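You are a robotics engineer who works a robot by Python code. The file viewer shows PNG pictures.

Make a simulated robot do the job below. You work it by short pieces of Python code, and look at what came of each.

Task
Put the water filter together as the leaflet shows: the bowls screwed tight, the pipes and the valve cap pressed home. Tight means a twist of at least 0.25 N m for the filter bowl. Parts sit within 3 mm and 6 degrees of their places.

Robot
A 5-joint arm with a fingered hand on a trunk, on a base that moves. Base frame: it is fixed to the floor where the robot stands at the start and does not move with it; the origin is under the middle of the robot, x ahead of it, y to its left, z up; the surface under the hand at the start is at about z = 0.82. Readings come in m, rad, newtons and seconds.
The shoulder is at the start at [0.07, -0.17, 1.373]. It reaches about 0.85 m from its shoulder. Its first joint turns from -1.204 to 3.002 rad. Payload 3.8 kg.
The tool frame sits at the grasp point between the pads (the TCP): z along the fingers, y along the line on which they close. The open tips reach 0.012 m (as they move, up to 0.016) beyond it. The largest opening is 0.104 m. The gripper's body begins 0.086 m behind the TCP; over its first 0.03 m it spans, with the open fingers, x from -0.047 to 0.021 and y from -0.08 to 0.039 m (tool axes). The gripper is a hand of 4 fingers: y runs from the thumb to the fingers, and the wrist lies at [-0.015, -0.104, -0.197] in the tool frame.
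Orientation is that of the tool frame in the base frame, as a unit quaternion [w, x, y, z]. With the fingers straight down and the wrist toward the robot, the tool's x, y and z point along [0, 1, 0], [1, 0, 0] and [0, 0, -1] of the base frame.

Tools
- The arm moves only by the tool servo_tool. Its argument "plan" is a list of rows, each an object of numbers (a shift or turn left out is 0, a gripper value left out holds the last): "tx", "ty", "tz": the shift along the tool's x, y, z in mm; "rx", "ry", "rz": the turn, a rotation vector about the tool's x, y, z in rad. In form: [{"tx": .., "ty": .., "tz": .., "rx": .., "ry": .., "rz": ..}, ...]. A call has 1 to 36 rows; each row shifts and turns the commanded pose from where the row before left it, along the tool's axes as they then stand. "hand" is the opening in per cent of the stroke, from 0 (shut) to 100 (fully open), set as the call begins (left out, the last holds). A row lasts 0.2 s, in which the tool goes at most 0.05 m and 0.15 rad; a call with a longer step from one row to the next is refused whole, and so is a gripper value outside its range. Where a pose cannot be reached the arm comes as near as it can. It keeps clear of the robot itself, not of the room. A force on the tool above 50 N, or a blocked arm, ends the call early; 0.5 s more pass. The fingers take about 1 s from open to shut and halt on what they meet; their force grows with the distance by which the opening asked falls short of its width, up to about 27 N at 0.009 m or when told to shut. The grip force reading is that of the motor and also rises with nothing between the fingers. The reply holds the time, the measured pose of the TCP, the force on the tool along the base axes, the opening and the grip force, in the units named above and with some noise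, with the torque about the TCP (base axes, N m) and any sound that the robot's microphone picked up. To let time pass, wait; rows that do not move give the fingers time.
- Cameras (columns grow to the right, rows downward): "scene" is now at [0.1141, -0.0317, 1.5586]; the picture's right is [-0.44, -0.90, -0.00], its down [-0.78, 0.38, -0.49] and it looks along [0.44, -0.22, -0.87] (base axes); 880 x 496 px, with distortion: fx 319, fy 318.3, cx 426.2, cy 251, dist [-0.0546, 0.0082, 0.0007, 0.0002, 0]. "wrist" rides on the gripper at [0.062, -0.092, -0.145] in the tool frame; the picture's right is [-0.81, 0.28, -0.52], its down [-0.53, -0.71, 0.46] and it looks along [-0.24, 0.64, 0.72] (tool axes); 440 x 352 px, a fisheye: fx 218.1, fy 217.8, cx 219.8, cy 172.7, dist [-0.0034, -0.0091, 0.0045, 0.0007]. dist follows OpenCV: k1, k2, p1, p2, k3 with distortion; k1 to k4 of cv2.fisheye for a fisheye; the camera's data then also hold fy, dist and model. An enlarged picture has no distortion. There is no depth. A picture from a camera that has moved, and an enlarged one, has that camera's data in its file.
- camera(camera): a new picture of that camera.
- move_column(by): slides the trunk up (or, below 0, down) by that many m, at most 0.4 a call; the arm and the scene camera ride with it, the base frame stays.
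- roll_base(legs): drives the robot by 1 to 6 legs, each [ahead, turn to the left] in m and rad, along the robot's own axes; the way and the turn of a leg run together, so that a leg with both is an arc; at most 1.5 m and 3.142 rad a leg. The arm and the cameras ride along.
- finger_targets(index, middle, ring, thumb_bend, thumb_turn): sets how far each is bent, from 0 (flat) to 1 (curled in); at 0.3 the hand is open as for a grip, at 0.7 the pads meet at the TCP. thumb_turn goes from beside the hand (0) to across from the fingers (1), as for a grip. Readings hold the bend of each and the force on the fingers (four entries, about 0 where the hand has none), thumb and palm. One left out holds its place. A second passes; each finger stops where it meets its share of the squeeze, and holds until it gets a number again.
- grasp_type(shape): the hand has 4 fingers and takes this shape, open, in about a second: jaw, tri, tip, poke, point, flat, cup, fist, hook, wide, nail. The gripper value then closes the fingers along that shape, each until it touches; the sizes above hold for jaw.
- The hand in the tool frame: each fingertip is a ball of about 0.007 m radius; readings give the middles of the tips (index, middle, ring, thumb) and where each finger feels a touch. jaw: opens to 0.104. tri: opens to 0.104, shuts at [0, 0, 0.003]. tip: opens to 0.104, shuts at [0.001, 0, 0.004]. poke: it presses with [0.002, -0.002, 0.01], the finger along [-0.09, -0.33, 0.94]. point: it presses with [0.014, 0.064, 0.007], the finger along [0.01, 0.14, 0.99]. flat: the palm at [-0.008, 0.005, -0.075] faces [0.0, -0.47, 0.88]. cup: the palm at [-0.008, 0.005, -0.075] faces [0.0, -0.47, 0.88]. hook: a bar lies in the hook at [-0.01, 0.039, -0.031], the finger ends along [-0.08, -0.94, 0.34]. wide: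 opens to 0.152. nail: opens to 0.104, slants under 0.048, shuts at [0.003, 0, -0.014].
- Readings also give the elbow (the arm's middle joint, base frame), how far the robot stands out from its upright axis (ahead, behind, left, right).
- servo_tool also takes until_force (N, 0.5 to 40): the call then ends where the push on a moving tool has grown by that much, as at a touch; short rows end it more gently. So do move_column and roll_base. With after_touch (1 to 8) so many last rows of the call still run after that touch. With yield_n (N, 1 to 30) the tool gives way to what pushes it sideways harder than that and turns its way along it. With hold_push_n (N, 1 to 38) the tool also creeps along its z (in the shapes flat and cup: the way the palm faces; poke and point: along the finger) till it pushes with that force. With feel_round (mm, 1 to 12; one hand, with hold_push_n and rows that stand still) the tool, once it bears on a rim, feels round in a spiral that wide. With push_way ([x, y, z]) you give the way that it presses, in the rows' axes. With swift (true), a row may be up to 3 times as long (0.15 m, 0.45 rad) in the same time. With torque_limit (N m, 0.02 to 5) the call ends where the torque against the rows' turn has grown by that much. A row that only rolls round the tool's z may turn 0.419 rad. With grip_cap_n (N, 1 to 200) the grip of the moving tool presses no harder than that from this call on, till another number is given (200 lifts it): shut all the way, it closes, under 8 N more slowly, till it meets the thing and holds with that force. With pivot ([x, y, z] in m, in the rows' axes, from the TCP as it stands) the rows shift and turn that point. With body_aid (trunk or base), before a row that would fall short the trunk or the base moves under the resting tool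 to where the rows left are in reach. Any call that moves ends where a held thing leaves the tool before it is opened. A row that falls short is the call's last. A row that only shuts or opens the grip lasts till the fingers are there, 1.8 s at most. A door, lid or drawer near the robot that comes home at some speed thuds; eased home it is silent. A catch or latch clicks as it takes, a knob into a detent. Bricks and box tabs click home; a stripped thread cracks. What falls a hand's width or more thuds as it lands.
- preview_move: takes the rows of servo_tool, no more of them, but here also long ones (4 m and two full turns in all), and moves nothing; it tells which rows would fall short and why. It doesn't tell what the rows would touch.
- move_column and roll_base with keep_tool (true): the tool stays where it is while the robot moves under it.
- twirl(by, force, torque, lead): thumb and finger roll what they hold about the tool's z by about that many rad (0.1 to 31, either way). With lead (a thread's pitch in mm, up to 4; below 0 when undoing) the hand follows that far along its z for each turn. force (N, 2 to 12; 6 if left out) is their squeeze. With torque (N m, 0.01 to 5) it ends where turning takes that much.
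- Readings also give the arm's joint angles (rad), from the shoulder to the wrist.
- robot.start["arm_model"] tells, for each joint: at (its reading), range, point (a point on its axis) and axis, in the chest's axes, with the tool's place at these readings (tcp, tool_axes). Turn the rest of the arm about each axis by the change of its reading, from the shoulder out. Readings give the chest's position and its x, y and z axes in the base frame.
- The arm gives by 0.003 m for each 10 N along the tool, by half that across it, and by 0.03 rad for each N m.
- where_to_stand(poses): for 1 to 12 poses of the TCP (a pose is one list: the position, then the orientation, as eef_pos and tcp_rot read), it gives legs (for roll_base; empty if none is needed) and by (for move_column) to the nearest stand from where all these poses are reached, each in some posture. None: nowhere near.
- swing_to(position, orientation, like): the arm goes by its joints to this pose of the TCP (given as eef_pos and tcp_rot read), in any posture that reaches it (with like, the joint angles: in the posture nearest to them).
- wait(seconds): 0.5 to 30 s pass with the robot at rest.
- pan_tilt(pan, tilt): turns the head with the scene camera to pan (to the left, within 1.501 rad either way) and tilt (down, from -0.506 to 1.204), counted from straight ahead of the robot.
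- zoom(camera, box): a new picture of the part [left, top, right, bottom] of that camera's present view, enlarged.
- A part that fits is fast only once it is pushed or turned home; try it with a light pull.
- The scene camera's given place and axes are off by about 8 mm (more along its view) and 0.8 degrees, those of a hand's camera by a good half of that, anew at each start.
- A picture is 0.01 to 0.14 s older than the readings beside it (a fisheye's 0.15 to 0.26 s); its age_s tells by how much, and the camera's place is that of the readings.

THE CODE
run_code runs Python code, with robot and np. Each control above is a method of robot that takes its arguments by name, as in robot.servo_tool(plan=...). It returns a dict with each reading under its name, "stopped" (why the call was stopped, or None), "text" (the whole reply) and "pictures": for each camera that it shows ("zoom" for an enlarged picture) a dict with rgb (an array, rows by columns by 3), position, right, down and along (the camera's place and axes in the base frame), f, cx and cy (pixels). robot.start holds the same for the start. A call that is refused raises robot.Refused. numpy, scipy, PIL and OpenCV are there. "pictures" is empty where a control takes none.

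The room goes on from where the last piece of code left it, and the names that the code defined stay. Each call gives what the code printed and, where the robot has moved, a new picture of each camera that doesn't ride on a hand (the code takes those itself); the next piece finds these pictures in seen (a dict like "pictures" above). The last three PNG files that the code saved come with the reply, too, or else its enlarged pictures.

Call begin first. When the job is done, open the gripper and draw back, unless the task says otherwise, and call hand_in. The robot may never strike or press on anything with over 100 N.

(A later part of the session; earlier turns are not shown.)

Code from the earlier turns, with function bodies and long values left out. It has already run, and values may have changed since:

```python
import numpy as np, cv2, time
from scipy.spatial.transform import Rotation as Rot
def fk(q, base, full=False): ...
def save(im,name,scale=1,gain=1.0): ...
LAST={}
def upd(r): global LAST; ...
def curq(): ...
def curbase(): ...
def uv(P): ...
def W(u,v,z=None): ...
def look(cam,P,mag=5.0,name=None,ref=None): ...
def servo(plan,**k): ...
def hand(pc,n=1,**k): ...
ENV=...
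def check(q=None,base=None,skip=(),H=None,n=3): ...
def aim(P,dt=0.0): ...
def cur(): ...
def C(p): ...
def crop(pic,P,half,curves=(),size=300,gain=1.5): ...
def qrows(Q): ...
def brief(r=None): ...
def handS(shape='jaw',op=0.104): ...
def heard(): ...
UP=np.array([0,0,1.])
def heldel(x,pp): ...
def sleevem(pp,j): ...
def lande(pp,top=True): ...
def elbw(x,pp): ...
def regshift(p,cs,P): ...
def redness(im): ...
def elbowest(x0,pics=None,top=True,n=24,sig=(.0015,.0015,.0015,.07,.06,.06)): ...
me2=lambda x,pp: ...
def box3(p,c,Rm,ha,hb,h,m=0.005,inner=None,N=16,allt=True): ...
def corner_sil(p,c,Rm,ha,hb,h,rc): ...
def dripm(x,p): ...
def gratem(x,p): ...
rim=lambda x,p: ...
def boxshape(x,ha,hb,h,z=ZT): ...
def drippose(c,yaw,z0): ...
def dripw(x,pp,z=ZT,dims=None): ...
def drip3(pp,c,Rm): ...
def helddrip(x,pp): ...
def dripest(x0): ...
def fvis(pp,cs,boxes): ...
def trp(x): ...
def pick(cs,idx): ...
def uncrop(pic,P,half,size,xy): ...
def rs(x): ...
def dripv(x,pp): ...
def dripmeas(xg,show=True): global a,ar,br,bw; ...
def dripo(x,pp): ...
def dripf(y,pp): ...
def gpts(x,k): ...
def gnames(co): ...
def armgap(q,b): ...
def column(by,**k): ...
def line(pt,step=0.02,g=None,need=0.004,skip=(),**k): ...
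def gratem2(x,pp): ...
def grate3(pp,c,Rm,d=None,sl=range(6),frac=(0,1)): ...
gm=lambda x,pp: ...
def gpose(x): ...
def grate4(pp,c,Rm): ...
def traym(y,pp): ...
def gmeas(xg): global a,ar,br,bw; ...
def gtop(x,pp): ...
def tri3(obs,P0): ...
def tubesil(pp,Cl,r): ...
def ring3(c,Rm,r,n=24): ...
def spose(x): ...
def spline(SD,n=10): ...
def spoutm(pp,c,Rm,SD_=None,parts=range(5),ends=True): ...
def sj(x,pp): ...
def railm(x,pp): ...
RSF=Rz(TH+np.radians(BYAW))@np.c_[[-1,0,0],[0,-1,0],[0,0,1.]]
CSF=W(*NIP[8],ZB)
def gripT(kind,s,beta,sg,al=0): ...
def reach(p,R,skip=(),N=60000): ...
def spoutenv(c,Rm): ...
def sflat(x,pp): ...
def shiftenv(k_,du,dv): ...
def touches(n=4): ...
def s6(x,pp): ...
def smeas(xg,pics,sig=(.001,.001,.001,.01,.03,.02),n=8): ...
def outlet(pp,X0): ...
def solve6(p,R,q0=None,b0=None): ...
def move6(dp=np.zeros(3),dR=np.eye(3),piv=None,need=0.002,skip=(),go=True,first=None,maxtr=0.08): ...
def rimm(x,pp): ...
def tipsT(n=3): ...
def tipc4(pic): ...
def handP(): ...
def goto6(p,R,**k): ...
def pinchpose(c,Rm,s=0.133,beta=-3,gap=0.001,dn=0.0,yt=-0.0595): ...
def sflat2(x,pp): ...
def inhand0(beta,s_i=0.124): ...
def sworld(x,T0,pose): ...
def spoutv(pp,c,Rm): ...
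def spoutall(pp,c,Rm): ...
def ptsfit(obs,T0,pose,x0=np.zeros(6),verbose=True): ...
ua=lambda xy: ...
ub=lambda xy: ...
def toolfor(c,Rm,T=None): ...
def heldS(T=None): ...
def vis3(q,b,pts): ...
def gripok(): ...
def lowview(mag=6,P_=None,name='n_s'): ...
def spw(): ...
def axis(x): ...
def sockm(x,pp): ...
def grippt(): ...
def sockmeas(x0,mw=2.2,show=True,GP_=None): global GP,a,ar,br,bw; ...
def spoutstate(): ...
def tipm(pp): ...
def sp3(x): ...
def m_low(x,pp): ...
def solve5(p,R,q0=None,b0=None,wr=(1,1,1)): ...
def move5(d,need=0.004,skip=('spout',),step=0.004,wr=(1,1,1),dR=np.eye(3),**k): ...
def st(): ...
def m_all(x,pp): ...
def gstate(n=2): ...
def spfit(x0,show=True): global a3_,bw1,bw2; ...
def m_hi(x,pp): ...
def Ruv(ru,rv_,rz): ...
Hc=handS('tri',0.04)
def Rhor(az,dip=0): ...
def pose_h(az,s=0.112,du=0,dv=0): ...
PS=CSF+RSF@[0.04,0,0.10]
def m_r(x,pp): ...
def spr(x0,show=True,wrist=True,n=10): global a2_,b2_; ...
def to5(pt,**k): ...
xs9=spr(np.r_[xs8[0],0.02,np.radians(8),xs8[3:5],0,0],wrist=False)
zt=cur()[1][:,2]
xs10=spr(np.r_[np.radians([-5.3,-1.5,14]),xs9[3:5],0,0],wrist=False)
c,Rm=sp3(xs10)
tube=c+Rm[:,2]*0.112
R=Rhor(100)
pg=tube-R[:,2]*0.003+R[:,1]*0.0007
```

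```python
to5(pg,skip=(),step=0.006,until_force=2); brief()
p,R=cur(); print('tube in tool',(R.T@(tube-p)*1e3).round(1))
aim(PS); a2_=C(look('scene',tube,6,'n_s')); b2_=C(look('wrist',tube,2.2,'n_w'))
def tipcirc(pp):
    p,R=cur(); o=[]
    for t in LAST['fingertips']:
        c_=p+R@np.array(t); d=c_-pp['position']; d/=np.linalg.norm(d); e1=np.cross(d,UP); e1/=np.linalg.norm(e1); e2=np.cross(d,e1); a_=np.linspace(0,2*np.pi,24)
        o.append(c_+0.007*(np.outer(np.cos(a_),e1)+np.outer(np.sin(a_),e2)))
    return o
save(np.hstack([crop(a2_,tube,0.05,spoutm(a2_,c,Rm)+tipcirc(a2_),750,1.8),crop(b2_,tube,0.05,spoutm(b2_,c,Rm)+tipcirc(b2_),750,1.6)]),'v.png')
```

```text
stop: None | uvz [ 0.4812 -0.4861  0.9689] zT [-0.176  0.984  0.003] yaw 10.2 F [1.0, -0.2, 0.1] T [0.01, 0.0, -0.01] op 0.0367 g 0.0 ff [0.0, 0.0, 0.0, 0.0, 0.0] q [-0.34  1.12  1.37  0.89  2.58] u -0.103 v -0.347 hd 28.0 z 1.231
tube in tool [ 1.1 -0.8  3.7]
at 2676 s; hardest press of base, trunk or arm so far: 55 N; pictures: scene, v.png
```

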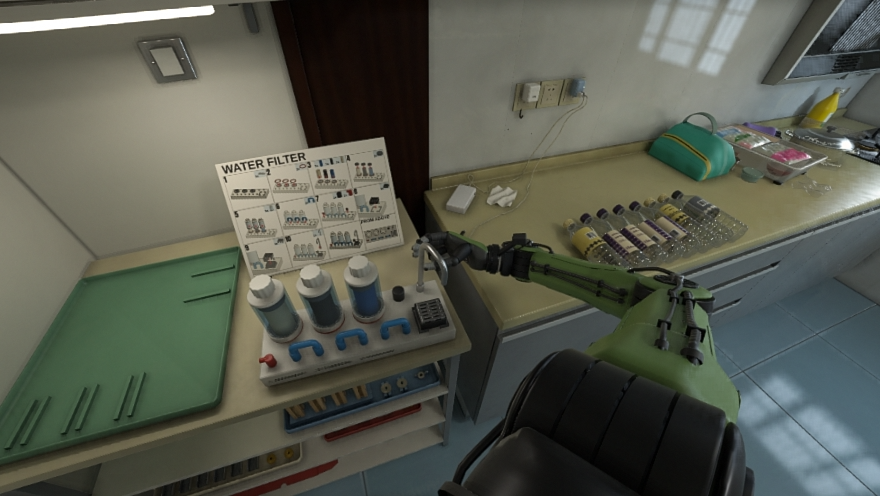

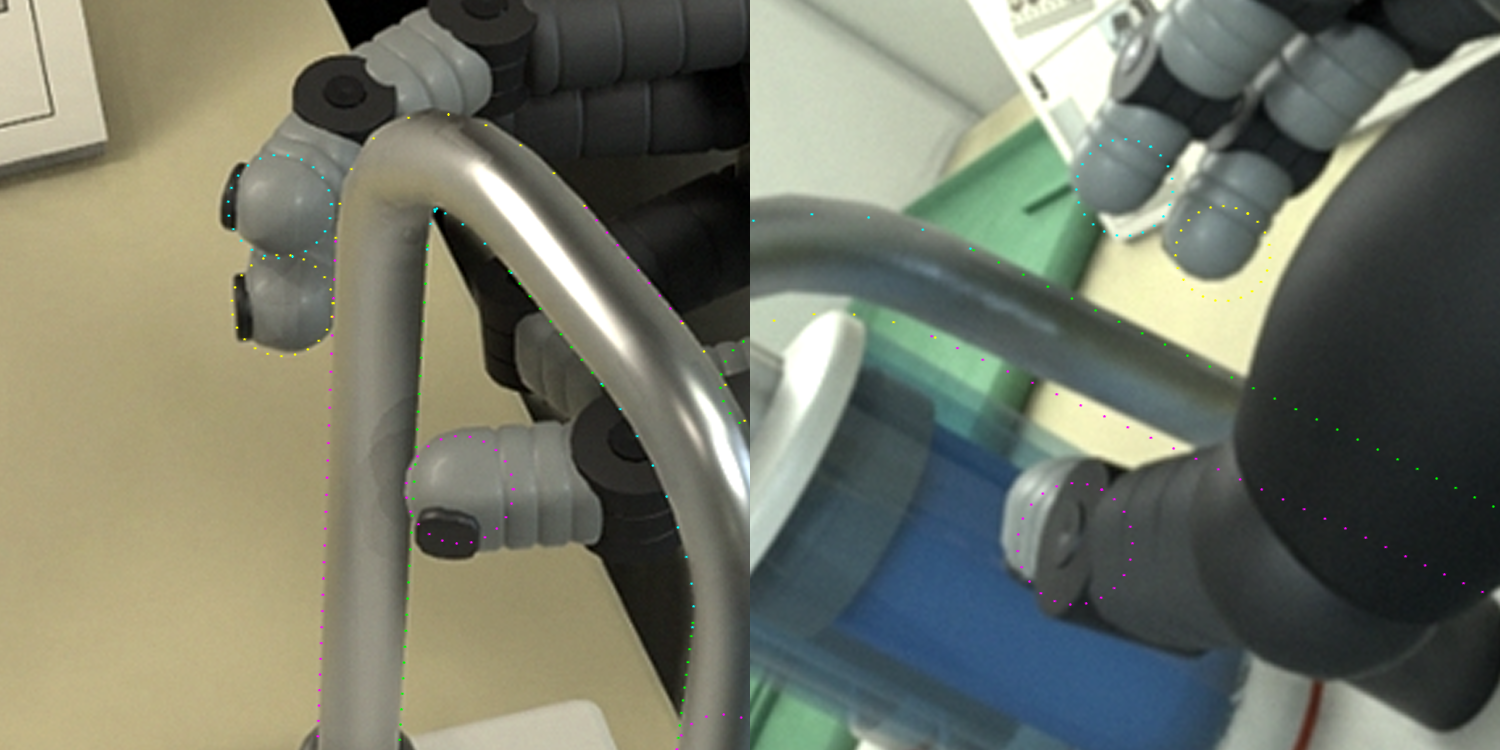

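```python
def g3(n=2):
    P_=[];F_=[];T_=[];ff=[]
    for i in range(n):
        upd(robot.wait(seconds=0.5)); p,R=cur(); t_=LAST.get('touch') or [None]*4; F_.append(LAST['mean force']); ff.append(LAST['finger forces'][:5])
        T_.append([t if t is not None else [np.nan]*3 for t in t_]); P_.append(p)
    T_=np.array(T_); import warnings
    with warnings.catch_warnings():
        warnings.simplefilter('ignore'); Tm=np.nanmean(T_,0)
    F=uv(np.mean(F_,0)); print('tcp',uv(np.mean(P_,0)).round(4),'F',F.round(1),'ff',np.mean(ff,0).round(1)[[0,1,4]],'touch',(Tm[[0,1,3]]*1e3).round(1).tolist(),'op',LAST['opening'],heard()); return F,Tm
servo([{}]*6,hand=0,grip_cap_n=4); F,Tm=g3(); print((np.array(LAST['fingertips'])*1e3).round(1).tolist())
xs11=spr(xs10,wrist=False)
```

```text
tcp [ 0.4823 -0.486   0.9694] F [-0.2 -0.2 -0.1] ff [2.8 1.3 4.2] touch [[9.4, 3.0, 3.6], [-9.0, 5.6, 4.1], [1.4, -7.8, 4.2]] op 0.0084 []
[[9.3, 7.9, 4.1], [-9.0, 10.6, 3.3], [-24.8, -6.2, -62.0], [-0.3, -14.1, 2.9]]
lean u,v,yaw [-5.23 -0.6  16.3 ] [ 0.13 -0.23  0.    0.  ] inl 0.89 med 0.09mm
at 2679 s; hardest press of base, trunk or arm so far: 55 N; pictures: scene, v.png
```

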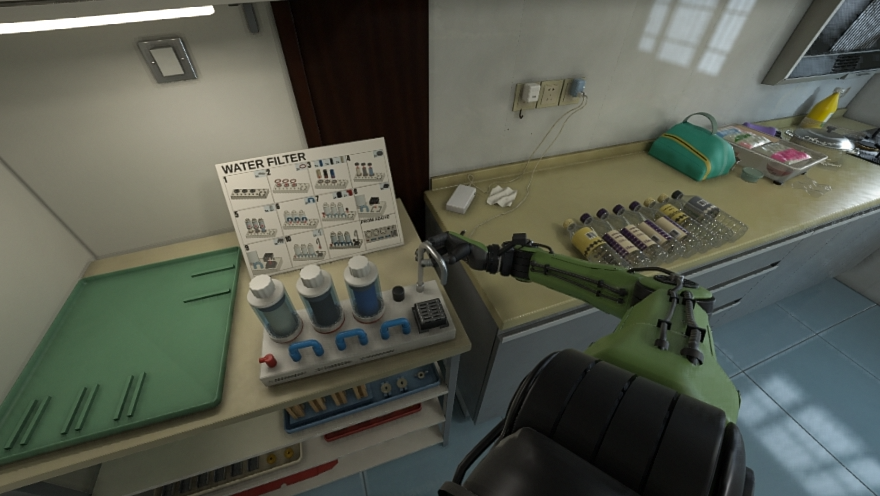

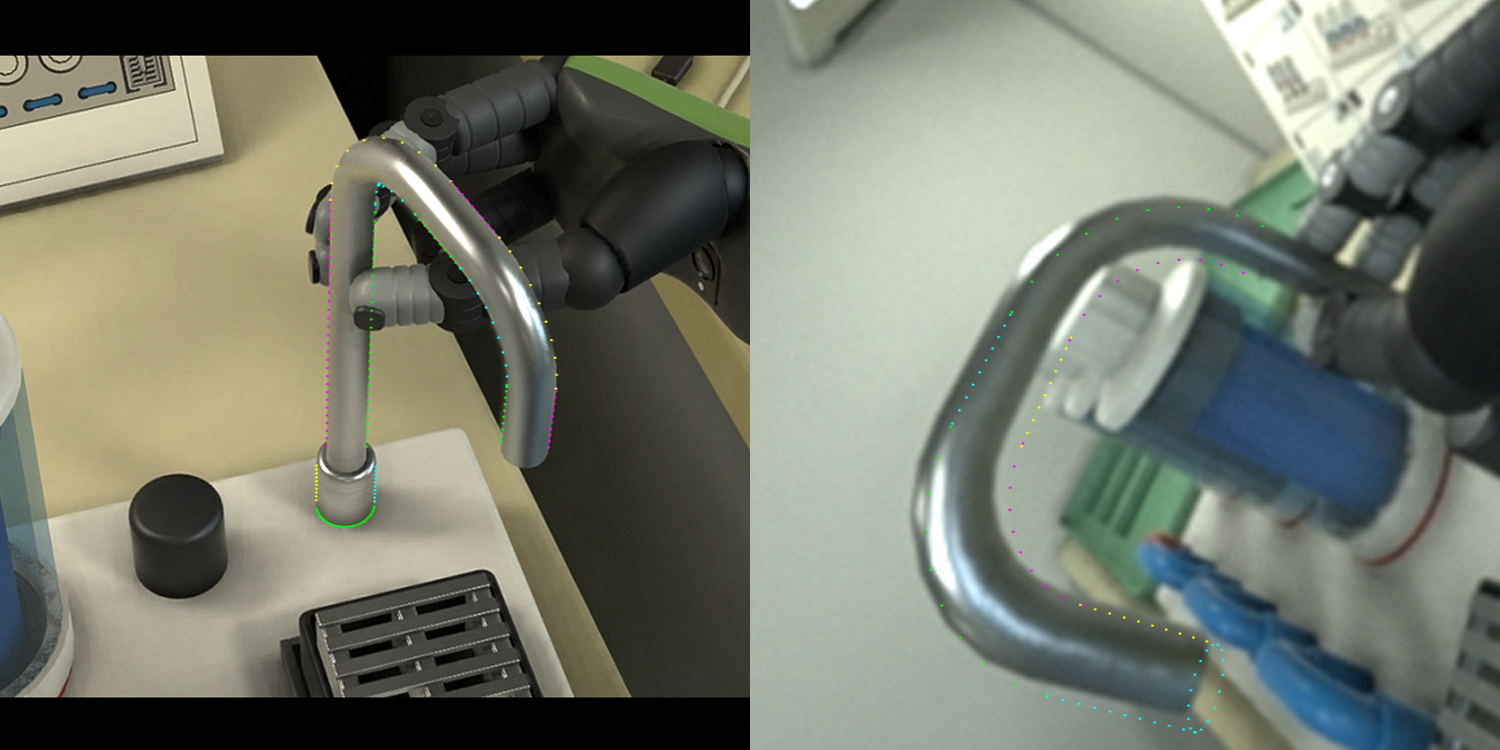

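```python
move5([0.0102,0.0012,0.0005],step=0.003,until_force=3); F,Tm=g3()
servo([{}]*4,hand=0,grip_cap_n=7); F,Tm=g3(); F,Tm=g3()
xs12=spr(np.r_[0,0,np.radians(14),xs11[3:]],wrist=False); brief()
```

```text
tcp [ 0.492  -0.485   0.9697] F [-0.7  0.2  0.2] ff [3.2 0.4 4.2] touch [[8.8, 4.0, 4.6], [-9.0, 3.6, 3.8], [-0.3, -7.6, 4.5]] op 0.0085 []
tcp [ 0.492  -0.485   0.9696] F [-0.8 -0.1  0. ] ff [4.4 1.7 6.6] touch [[8.8, 3.8, 4.6], [-9.2, 4.0, 3.4], [-0.3, -7.8, 4.4]] op 0.0079 []
tcp [ 0.492  -0.485   0.9696] F [-0.4 -0.   0. ] ff [4.4 1.7 6.6] touch [[9.2, 4.5, 5.0], [-9.1, 4.1, 3.8], [0.0, -7.8, 4.2]] op 0.0079 []
lean u,v,yaw [-0.08  0.08 15.46] [ 0.19 -0.17  0.    0.  ] inl 0.85 med 0.08mm
stop: None | uvz [ 0.492  -0.485   0.9696] zT [-0.137  0.991  0.003] yaw 7.9 F [-0.29, 0.15, 0.14] T [-0.04, 0.07, 0.01] op 0.0079 g 7.4 ff [4.4, 1.7, 0.0, 0.0, 6.6] q [-0.32  1.11  1.38  0.84  2.59] u -0.103 v -0.347 hd 28.0 z 1.231
    touch [[0.0087, 0.0043, 0.0053], [-0.0093, 0.0037, 0.0041], None, [-0.0001, -0.0076, 0.0043]]
at 2684 s; hardest press of base, trunk or arm so far: 55 N; pictures: scene, v.png
```

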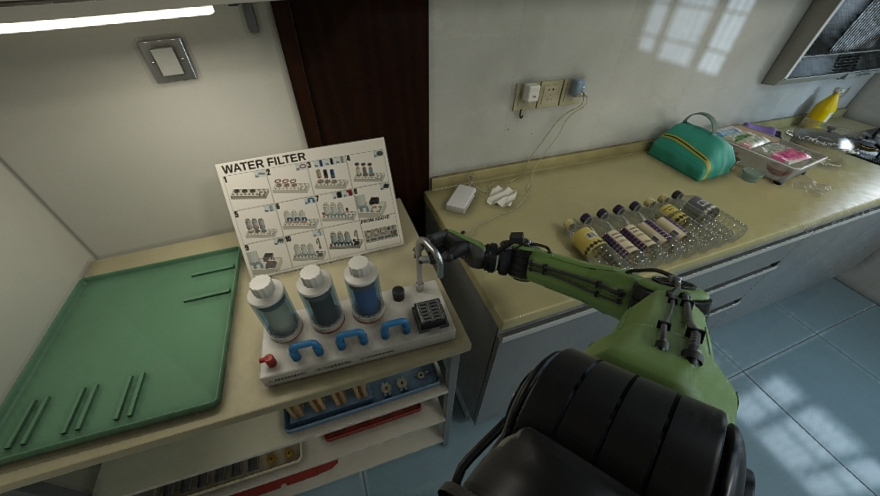

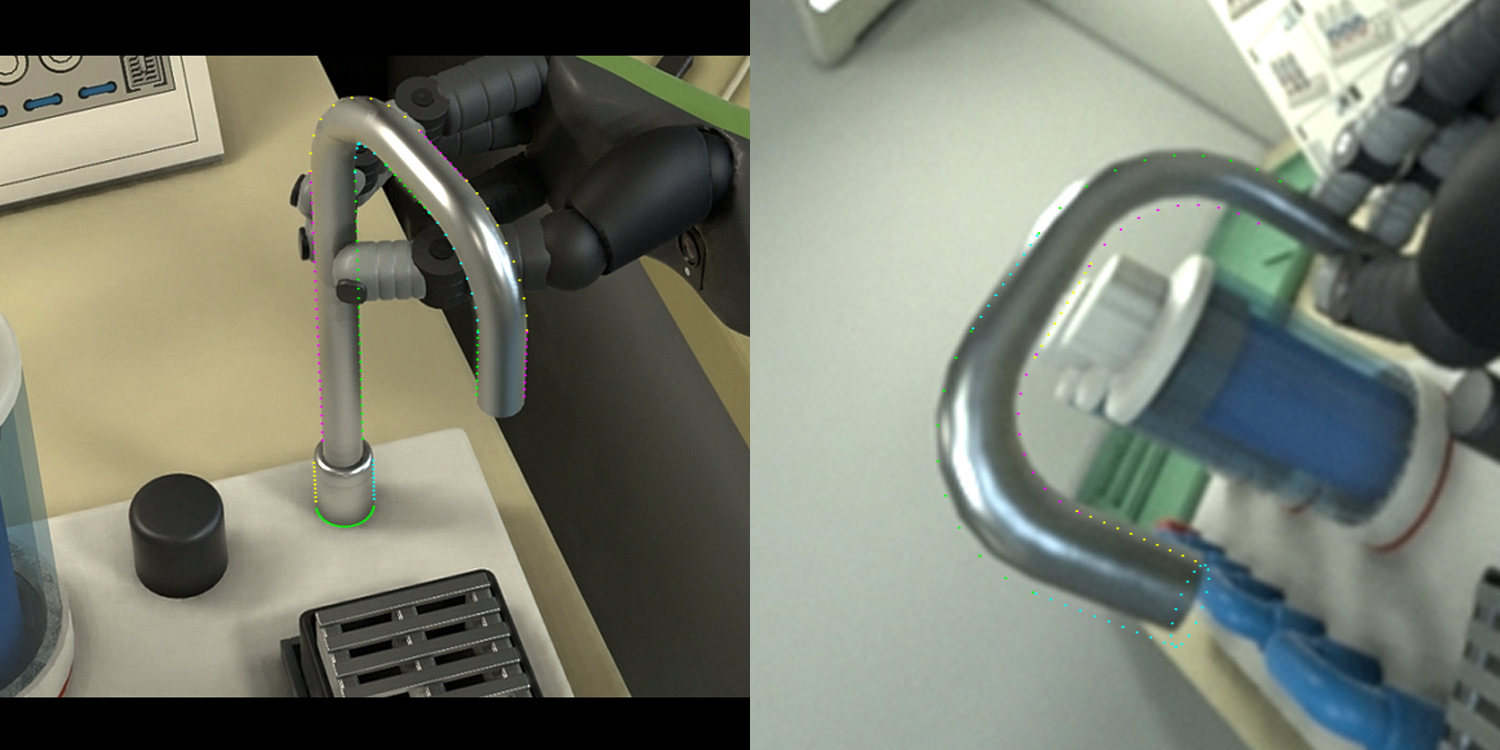

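```python
ENV.pop('spout',None); HS=handS('tri',0.012)
def mpose(n=2):
    P_=[];R_=[]
    for i in range(n):
        upd(robot.wait(seconds=0.5)); p,R=cur(); P_.append(p); R_.append(R)
    return np.mean(P_,0),Rot.from_matrix(R_).mean().as_matrix()
pU,RU=mpose(3); offU=pU-fk(curq(),curbase())[0]; RoU=fk(curq(),curbase())[1]; gl=np.array([0,-0.0017,0.0044]); AXP=pU+RU@gl; print(uv(AXP-CSF))
def turnto(deg,lift,shift=np.zeros(3)):
    Rt=Ruv(0,0,deg)@RoU; pt=AXP+UP*lift+shift-Ruv(0,0,deg)@RU@gl-offU
    q0=curq(); b0=curbase(); q,dt,res=solve6(pt,Rt); b1=b0.copy(); b1[3]+=dt; c=check(q,b1,(),n=1)
    if np.abs(res).max()>0.03 or abs(dt)>0.009 or c['hand'][0][1]<0.01 or c['arm'][0][1]<0.02: raise RuntimeError('refused %s %s'%(dt,c))
    rows=qrows([q0,q])
    if dt>0.0002: column(dt,until_force=3)
    r=servo(rows+[{}],until_force=3)
    if r['stopped']: raise RuntimeError(r['stopped'])
    if dt<-0.0002: column(dt,until_force=3)
    return dt
column(0.0025); g3(1)
for d in np.arange(1,11)*-0.75:
    dt=turnto(d,0.0025); p,R=cur(); t_=LAST['touch']; print(d,'%.4f'%dt,(uv(p+R@gl-AXP)*1e3).round(1),LAST['finger forces'][:5],[None if t is None else round(t[2]*1e3,1) for t in t_],heard())
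    if t_[3] is None or t_[0] is None: break
g3(); xs13=spr(np.r_[0,0,np.radians(8),xs12[3:]],wrist=False)
```

```text
[-0.0008 -0.0006  0.111 ]
tcp [ 0.4934 -0.4859  0.9723] F [-0.3 -0.7 -1.3] ff [4.8 1.4 6.9] touch [[8.4, 4.1, 4.7], [-8.8, 4.4, 4.2], [0.0, -7.7, 3.9]] op 0.008 []
-0.75 0.0075 [-1.1  1.3  3.8] [4.6, 1.6, 0.0, 0.1, 6.8] [4.2, 3.5, None, 3.5] []
-1.5 0.0016 [ 1.3 -0.1  2.4] [4.9, 1.5, 0.0, 0.1, 7.0] [4.5, 4.3, None, 4.3] []
-2.25 0.0064 [2.3 0.  2.1] [4.2, 1.7, 0.0, 0.1, 6.5] [4.6, 4.7, None, 3.6] []
-3.0 0.0051 [2. 0. 4.] [4.1, 2.0, 0.0, 0.0, 6.4] [4.8, 3.8, None, 4.4] []
-3.75 0.0090 [-1.1 -0.4  3.1] [3.9, 2.1, 0.0, 0.1, 6.3] [5.0, 3.9, None, 4.6] []
-4.5 -0.0007 [0.1 1.6 1.7] [4.2, 1.8, 0.0, 0.0, 6.6] [5.0, 3.7, None, 3.6] []
-5.25 0.0041 [ 0.5 -0.7  0.8] [4.2, 1.7, 0.0, 0.1, 6.3] [5.4, 4.2, None, 4.1] []
-6.0 0.0059 [ 0.7 -0.   2.7] [4.2, 1.6, 0.0, 0.0, 6.3] [5.4, 4.1, None, 4.1] []
-6.75 0.0061 [-0.3  0.9  3.3] [4.0, 2.0, 0.0, 0.1, 6.1] [4.9, 3.5, None, 4.4] []
-7.5 0.0039 [ 1.6 -0.5  3.5] [4.5, 1.5, 0.0, 0.1, 6.4] [4.9, 4.5, None, 4.2] []
tcp [ 0.4931 -0.4857  0.9731] F [-0.6 -0.1 -0.7] ff [4.6 1.5 6.5] touch [[8.8, 3.8, 5.2], [-8.8, 4.2, 4.2], [-0.3, -8.0, 4.3]] op 0.0081 []
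lean u,v,yaw [ 1.4  -0.05  8.  ] [ 0.78 -0.48  0.    0.  ] inl 0.75 med 0.13mm
at 2704 s; hardest press of base, trunk or arm so far: 55 N; pictures: scene, v.png
```

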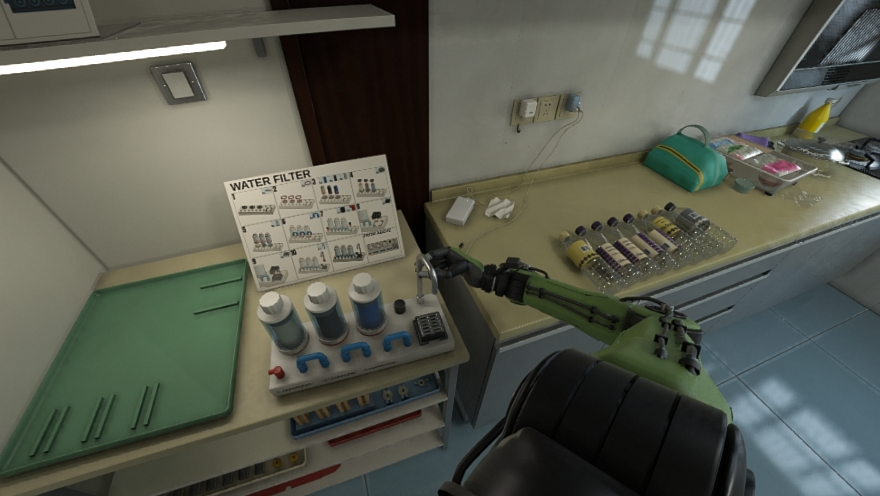

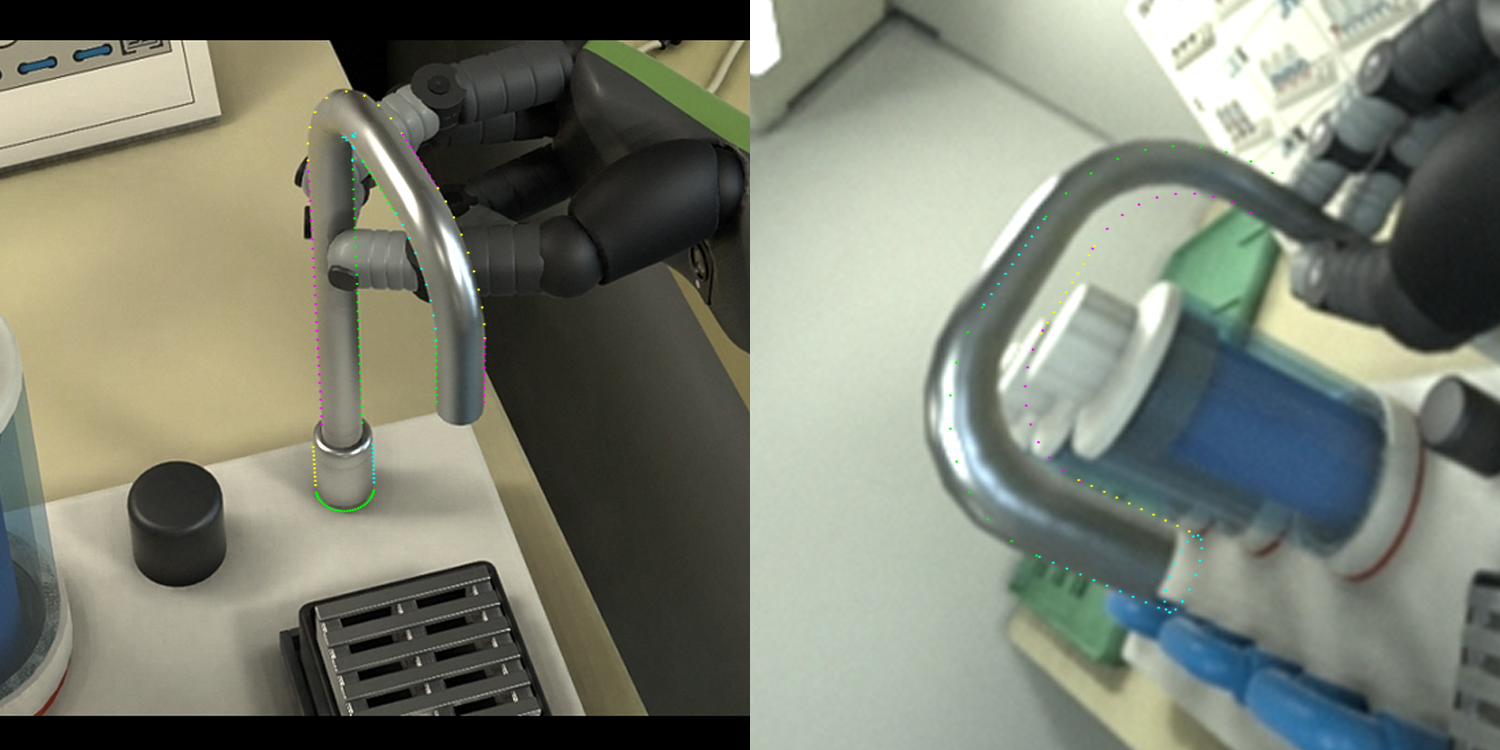

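```python
def turnto(deg,lift,shift=np.zeros(3)):
    Rt=Ruv(0,0,deg)@RoU; pt=AXP+UP*lift+shift-Ruv(0,0,deg)@RU@gl-offU
    q0=curq(); b0=curbase(); q,dt,res=solve6(pt,Rt); dt=float(np.clip(dt,-0.002,0.0065)); b1=b0.copy(); b1[3]+=dt
    q,res=solve5(pt,Rt,q0,b1); c=check(q,b1,(),n=1)
    if np.abs(res).max()>0.05 or c['hand'][0][1]<0.01 or c['arm'][0][1]<0.02: raise RuntimeError('refused %s %s %s'%(dt,res,c))
    rows=qrows([q0,q])
    if dt>0.0002: column(dt,until_force=3)
    r=servo(rows+[{}],until_force=3)
    if r['stopped']: raise RuntimeError(r['stopped'])
    if dt<-0.0002: column(dt,until_force=3)
    return dt
for d in -7.5+np.arange(1,11)*-0.75:
    dt=turnto(d,0.0025); p,R=cur(); t_=LAST['touch']; print(d,'%.4f'%dt,(uv(p+R@gl-AXP)*1e3).round(1),LAST['finger forces'][:5],[None if t is None else round(t[2]*1e3,1) for t in t_],heard())
    if t_[3] is None or t_[0] is None: break
g3(); brief()
LIFT=0.003
def sp3(x):
    d=W(x[0],x[1],1.0); d/=np.linalg.norm(d); Rl=Rot.align_vectors([d],[[0,0,1.]])[0].as_matrix()
    return CSF+W(x[3],x[4],LIFT),Rl@Rot.from_rotvec([0,0,x[2]]).as_matrix()@RSF
xs13=spr(np.r_[0,0,np.radians(0.5),xs12[3:]],wrist=False)
```

```text
-8.25 0.0065 [0.4 0.2 2.8] [4.1, 1.9, 0.0, 0.0, 6.3] [4.6, 3.7, None, 3.6] []
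-9.0 0.0064 [-2.1 -1.8  3. ] [4.0, 1.8, 0.0, 0.0, 6.2] [5.1, 3.3, None, 3.5] []
-9.75 0.0024 [ 1.  -0.2  1.7] [4.1, 1.8, 0.0, 0.1, 6.0] [4.4, 4.1, None, 4.1] []
-10.5 0.0065 [-1.8  0.1  1.9] [3.5, 2.2, 0.0, 0.0, 5.9] [4.7, 4.7, None, 3.5] []
-11.25 0.0028 [ 1.3 -0.8  1.8] [4.4, 1.4, 0.0, 0.0, 6.1] [5.3, 4.0, None, 4.2] []
-12.0 0.0065 [2.  0.4 3.5] [4.0, 1.6, 0.0, 0.0, 6.0] [5.0, 4.0, None, 4.0] []
-12.75 0.0065 [-0.3 -0.8  2.7] [3.9, 1.8, 0.0, 0.0, 6.0] [4.5, 3.7, None, 3.8] []
-13.5 0.0052 [ 0.4 -1.1  1.8] [3.7, 1.7, 0.0, 0.0, 5.9] [5.3, 4.7, None, 3.8] []
-14.25 0.0012 [ 0.1 -1.7  1.5] [3.9, 1.7, 0.0, 0.0, 5.9] [5.0, 5.4, None, 3.5] []
-15.0 0.0042 [ 2.6 -0.   1.7] [4.0, 1.4, 0.1, 0.0, 5.9] [5.7, 4.8, None, 4.2] []
tcp [ 0.4936 -0.4855  0.9713] F [-0.4  0.2 -0.6] ff [4.  1.4 5.9] touch [[8.4, 3.9, 5.4], [-9.1, 4.2, 4.6], [-0.6, -7.9, 3.8]] op 0.0082 []
stop: None | uvz [ 0.4936 -0.4856  0.9714] zT [ 0.122  0.992 -0.001] yaw -7.0 F [-0.54, 0.35, -0.82] T [0.03, 0.05, 0.05] op 0.0082 g 6.9 ff [4.0, 1.5, 0.0, 0.0, 5.8] q [-0.3   0.84  1.29  0.71  2.36] u -0.103 v -0.347 hd 28.0 z 1.331
    touch [[0.0081, 0.0036, 0.0055], [-0.0089, 0.004, 0.0046], None, [-0.0008, -0.0084, 0.0034]]
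lean u,v,yaw [0.99 0.84 0.75] [-0.98  0.14  0.69  0.63] inl 0.74 med 0.15mm
at 2721 s; hardest press of base, trunk or arm so far: 55 N; pictures: scene, v.png
```

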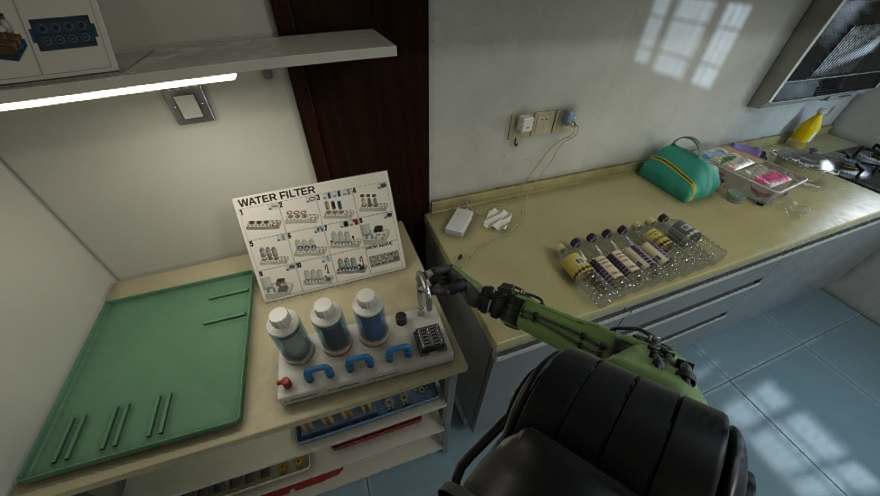

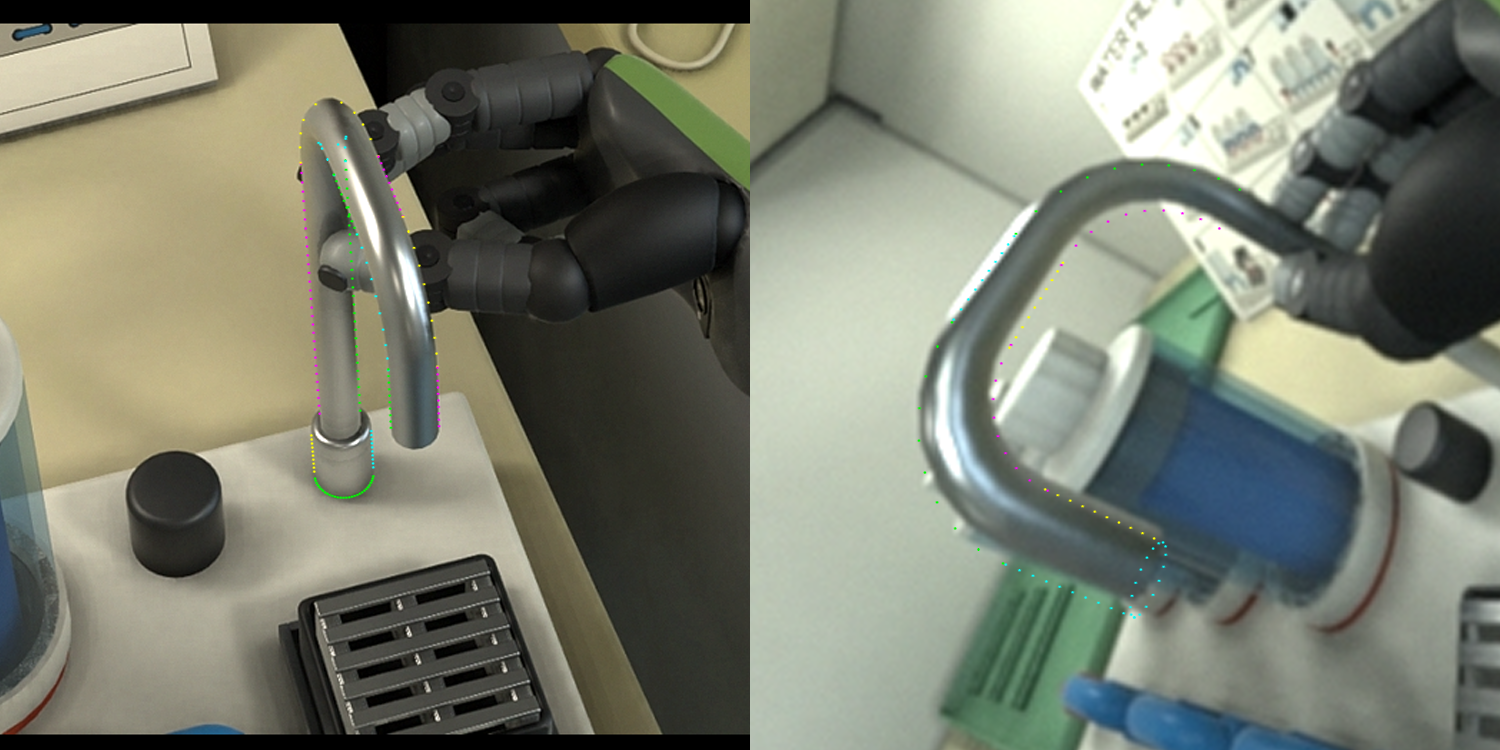

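```python
servo([{}]*4,hand=0,grip_cap_n=10); F,Tm=g3()
for i in range(5):
    column(-0.0008,until_force=4); h=heard(); F,Tm=g3(1); 
    if F[2]>0.3 or h: print(h); break
LIFT=0.0
xs14=spr(np.r_[0,0,np.radians(0.5),xs12[3:]],wrist=False); xs14=spr(xs14,wrist=False)
```

```text
tcp [ 0.4936 -0.4855  0.9714] F [-0.5  0.1 -0.8] ff [5.5 2.  7.9] touch [[8.8, 3.8, 4.8], [-9.0, 3.2, 4.4], [-0.3, -8.2, 4.9]] op 0.0076 []
tcp [ 0.4936 -0.4855  0.9714] F [-1.1 -0.  -1. ] ff [5.7 2.  8.3] touch [[9.2, 4.5, 6.2], [-9.6, 3.4, 4.9], [0.4, -7.2, 5.1]] op 0.0059 []
tcp [ 0.4928 -0.4852  0.9713] F [-0.5  0.2 -0.7] ff [5.7 2.  8.3] touch [[8.7, 4.2, 5.7], [-9.1, 4.2, 5.1], [-0.7, -6.9, 4.6]] op 0.0059 []
tcp [ 0.4926 -0.4851  0.9702] F [-0.8 -0.2  0.4] ff [6.  1.5 8.1] touch [[8.6, 4.3, 6.5], [-9.2, 2.6, 4.7], [-0.6, -8.7, 5.4]] op 0.0049 []
[]
lean u,v,yaw [0.73 1.62 1.39] [-0.25 -0.33  0.69  0.63] inl 0.83 med 0.11mm
lean u,v,yaw [0.76 1.64 1.41] [-0.27 -0.35  0.43  0.31] inl 0.83 med 0.12mm
at 2726 s; hardest press of base, trunk or arm so far: 55 N; pictures: scene, v.png
```

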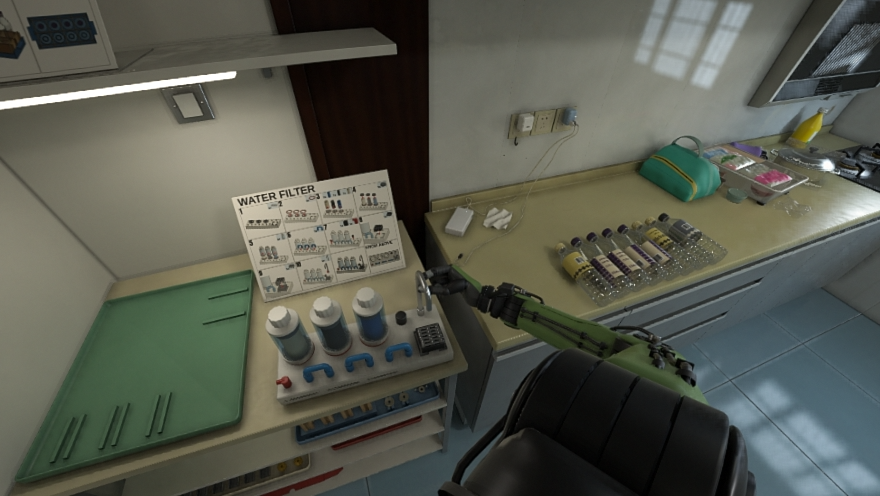

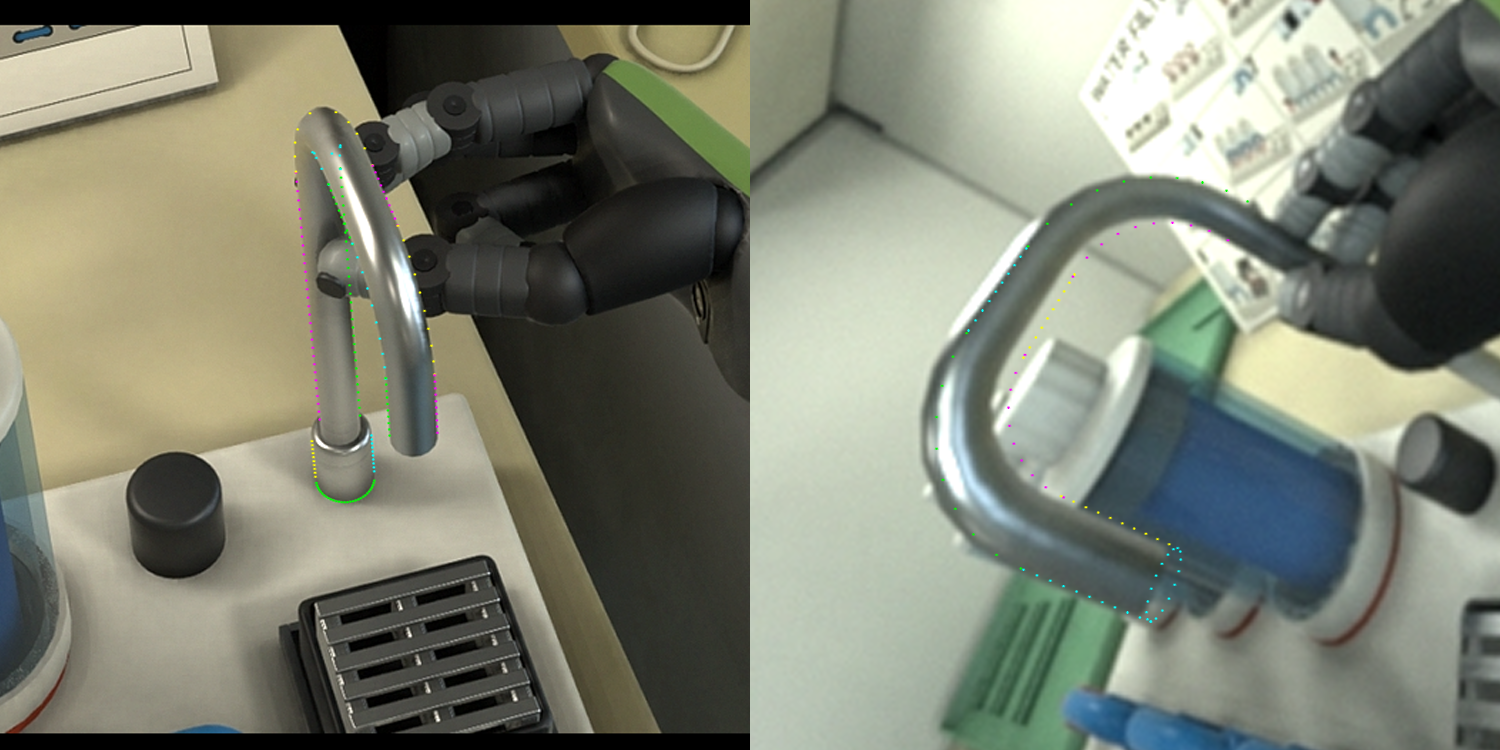

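```python
move5([-0.0013,-0.0032,0],step=0.004,until_force=4); F,Tm=g3(1)
snapd=False
for i in range(9):
    column(-0.0009,until_force=14); h=heard(); sp=LAST['stopped']; F,Tm=g3(1); h+=heard()
    if h: snapd=True; print('HEARD',h); break
    if sp or F[2]>9 or np.hypot(*F[:2])>3.5 or np.isnan(Tm[[0,3]]).any(): break
xs15=spr(np.r_[0,0,np.radians(1),xs14[3:]],wrist=False)
```

```text
tcp [ 0.4922 -0.4888  0.9716] F [-0.3 -0.1  0.7] ff [6.  1.5 7.8] touch [[9.2, 3.5, 6.8], [-8.7, 3.1, 5.1], [0.7, -8.4, 4.4]] op 0.0048 []
tcp [ 0.4922 -0.4888  0.9715] F [-0.7  0.3  0.3] ff [5.3 2.1 8. ] touch [[9.0, 3.0, 6.1], [-9.0, 3.5, 4.1], [0.4, -7.9, 4.9]] op 0.0049 []
tcp [ 0.492  -0.4889  0.9712] F [-0.9  0.   2.9] ff [5.4 2.1 8. ] touch [[8.6, 3.2, 6.0], [-9.4, 3.1, 5.1], [-0.1, -7.4, 4.7]] op 0.0048 []
tcp [ 0.4917 -0.4886  0.969 ] F [-0.9  0.3  4.8] ff [5.2 2.  8.1] touch [[9.0, 3.1, 5.6], [-8.5, 3.5, 5.9], [0.0, -8.3, 5.8]] op 0.0048 []
HEARD ['heard: snap']
lean u,v,yaw [0.02 0.   2.4 ] [-0.44 -0.22  0.55  0.76] inl 0.86 med 0.10mm
at 2731 s; hardest press of base, trunk or arm so far: 55 N; pictures: scene, v.png
```

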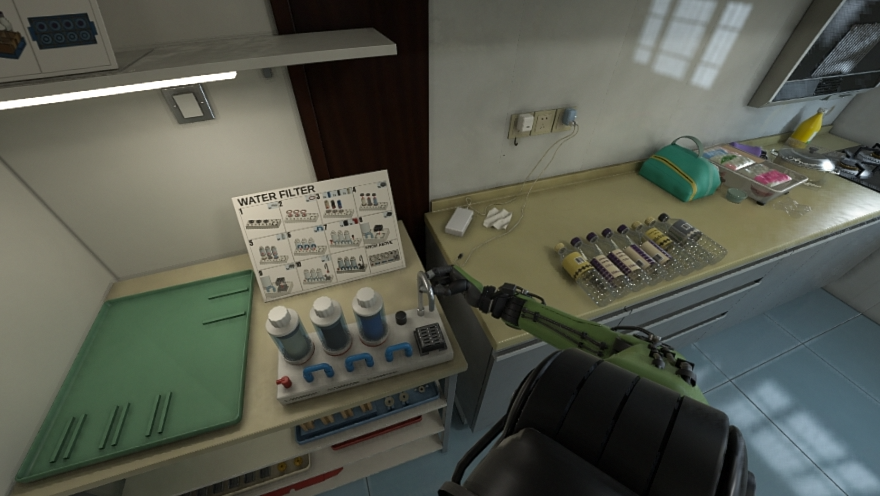

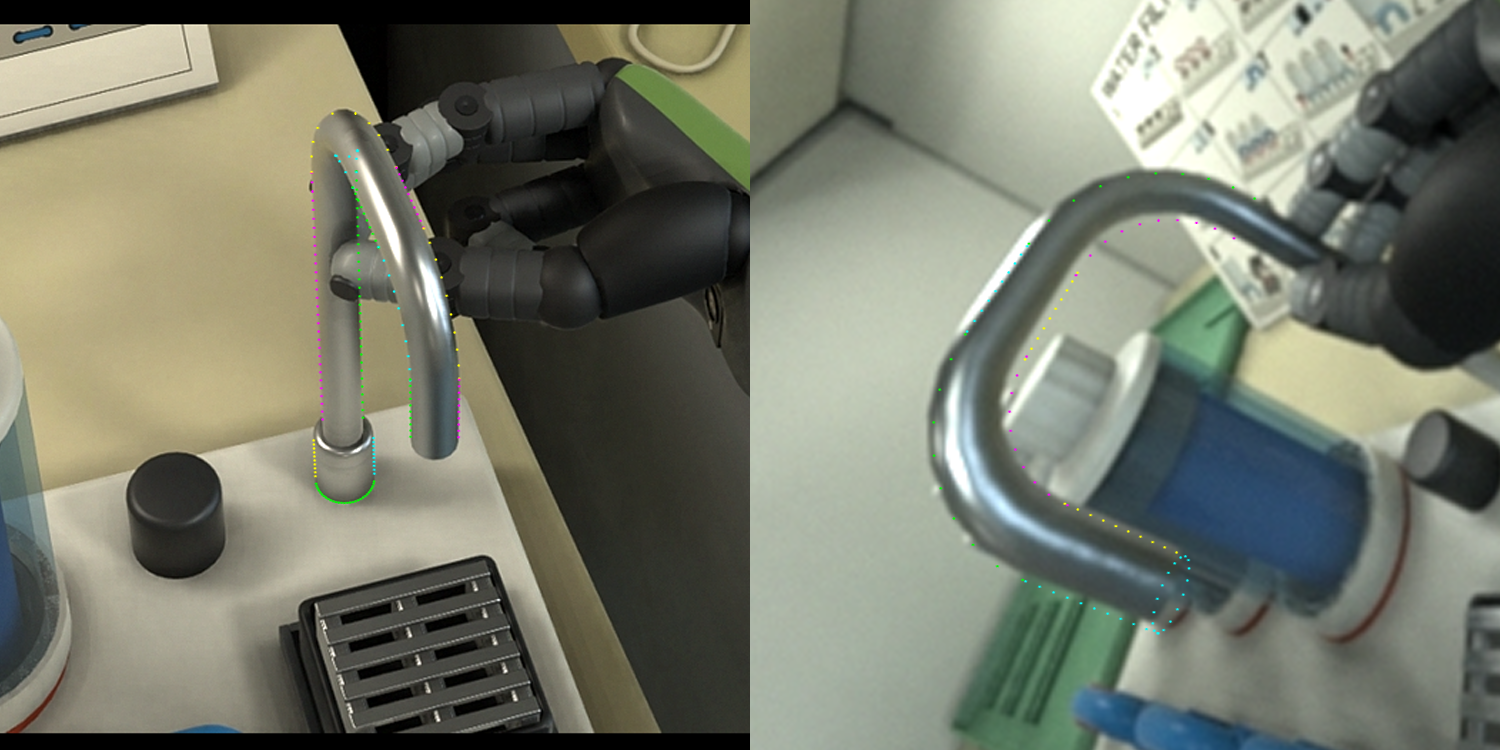

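```python
column(0.001); g3(1)
for cap in (6,3.5,1.5):
    servo([{}]*3,hand=0,grip_cap_n=cap); g3(1)
hand(0.036/0.104*100,5); print(heard()); HS=handS('tri',0.036); g3(1)
xs16=spr(xs15,wrist=False)
```

```text
tcp [ 0.4918 -0.4887  0.9692] F [-2.1  0.   3.2] ff [4.9 1.8 8.4] touch [[9.6, 3.2, 5.7], [-8.8, 3.6, 6.0], [-0.3, -7.6, 5.3]] op 0.0048 []
tcp [ 0.4924 -0.4891  0.9684] F [-1.6 -0.   2.9] ff [3.1 1.  5. ] touch [[9.2, 2.8, 6.0], [-8.7, 3.4, 4.6], [0.4, -8.1, 4.1]] op 0.0062 []
tcp [ 0.4905 -0.4877  0.969 ] F [-1.4 -0.4  2.5] ff [2.3 0.  3.5] touch [[9.9, 2.8, 5.6], [nan, nan, nan], [-0.3, -8.0, 5.7]] op 0.0064 []
tcp [ 0.4906 -0.4877  0.9688] F [-1.  -0.1  1.7] ff [1.4 0.1 2.3] touch [[9.2, 2.4, 6.0], [nan, nan, nan], [0.2, -9.5, 6.7]] op 0.0076 []
[]
tcp [ 0.4915 -0.488   0.9684] F [ 0.1  0.2 -0.4] ff [0.  0.1 0. ] touch [[nan, nan, nan], [nan, nan, nan], [nan, nan, nan]] op 0.0334 []
lean u,v,yaw [0.13 0.06 2.57] [-0.28 -0.26  0.55  0.76] inl 0.81 med 0.10mm
at 2739 s; hardest press of base, trunk or arm so far: 55 N; pictures: scene, v.png
```

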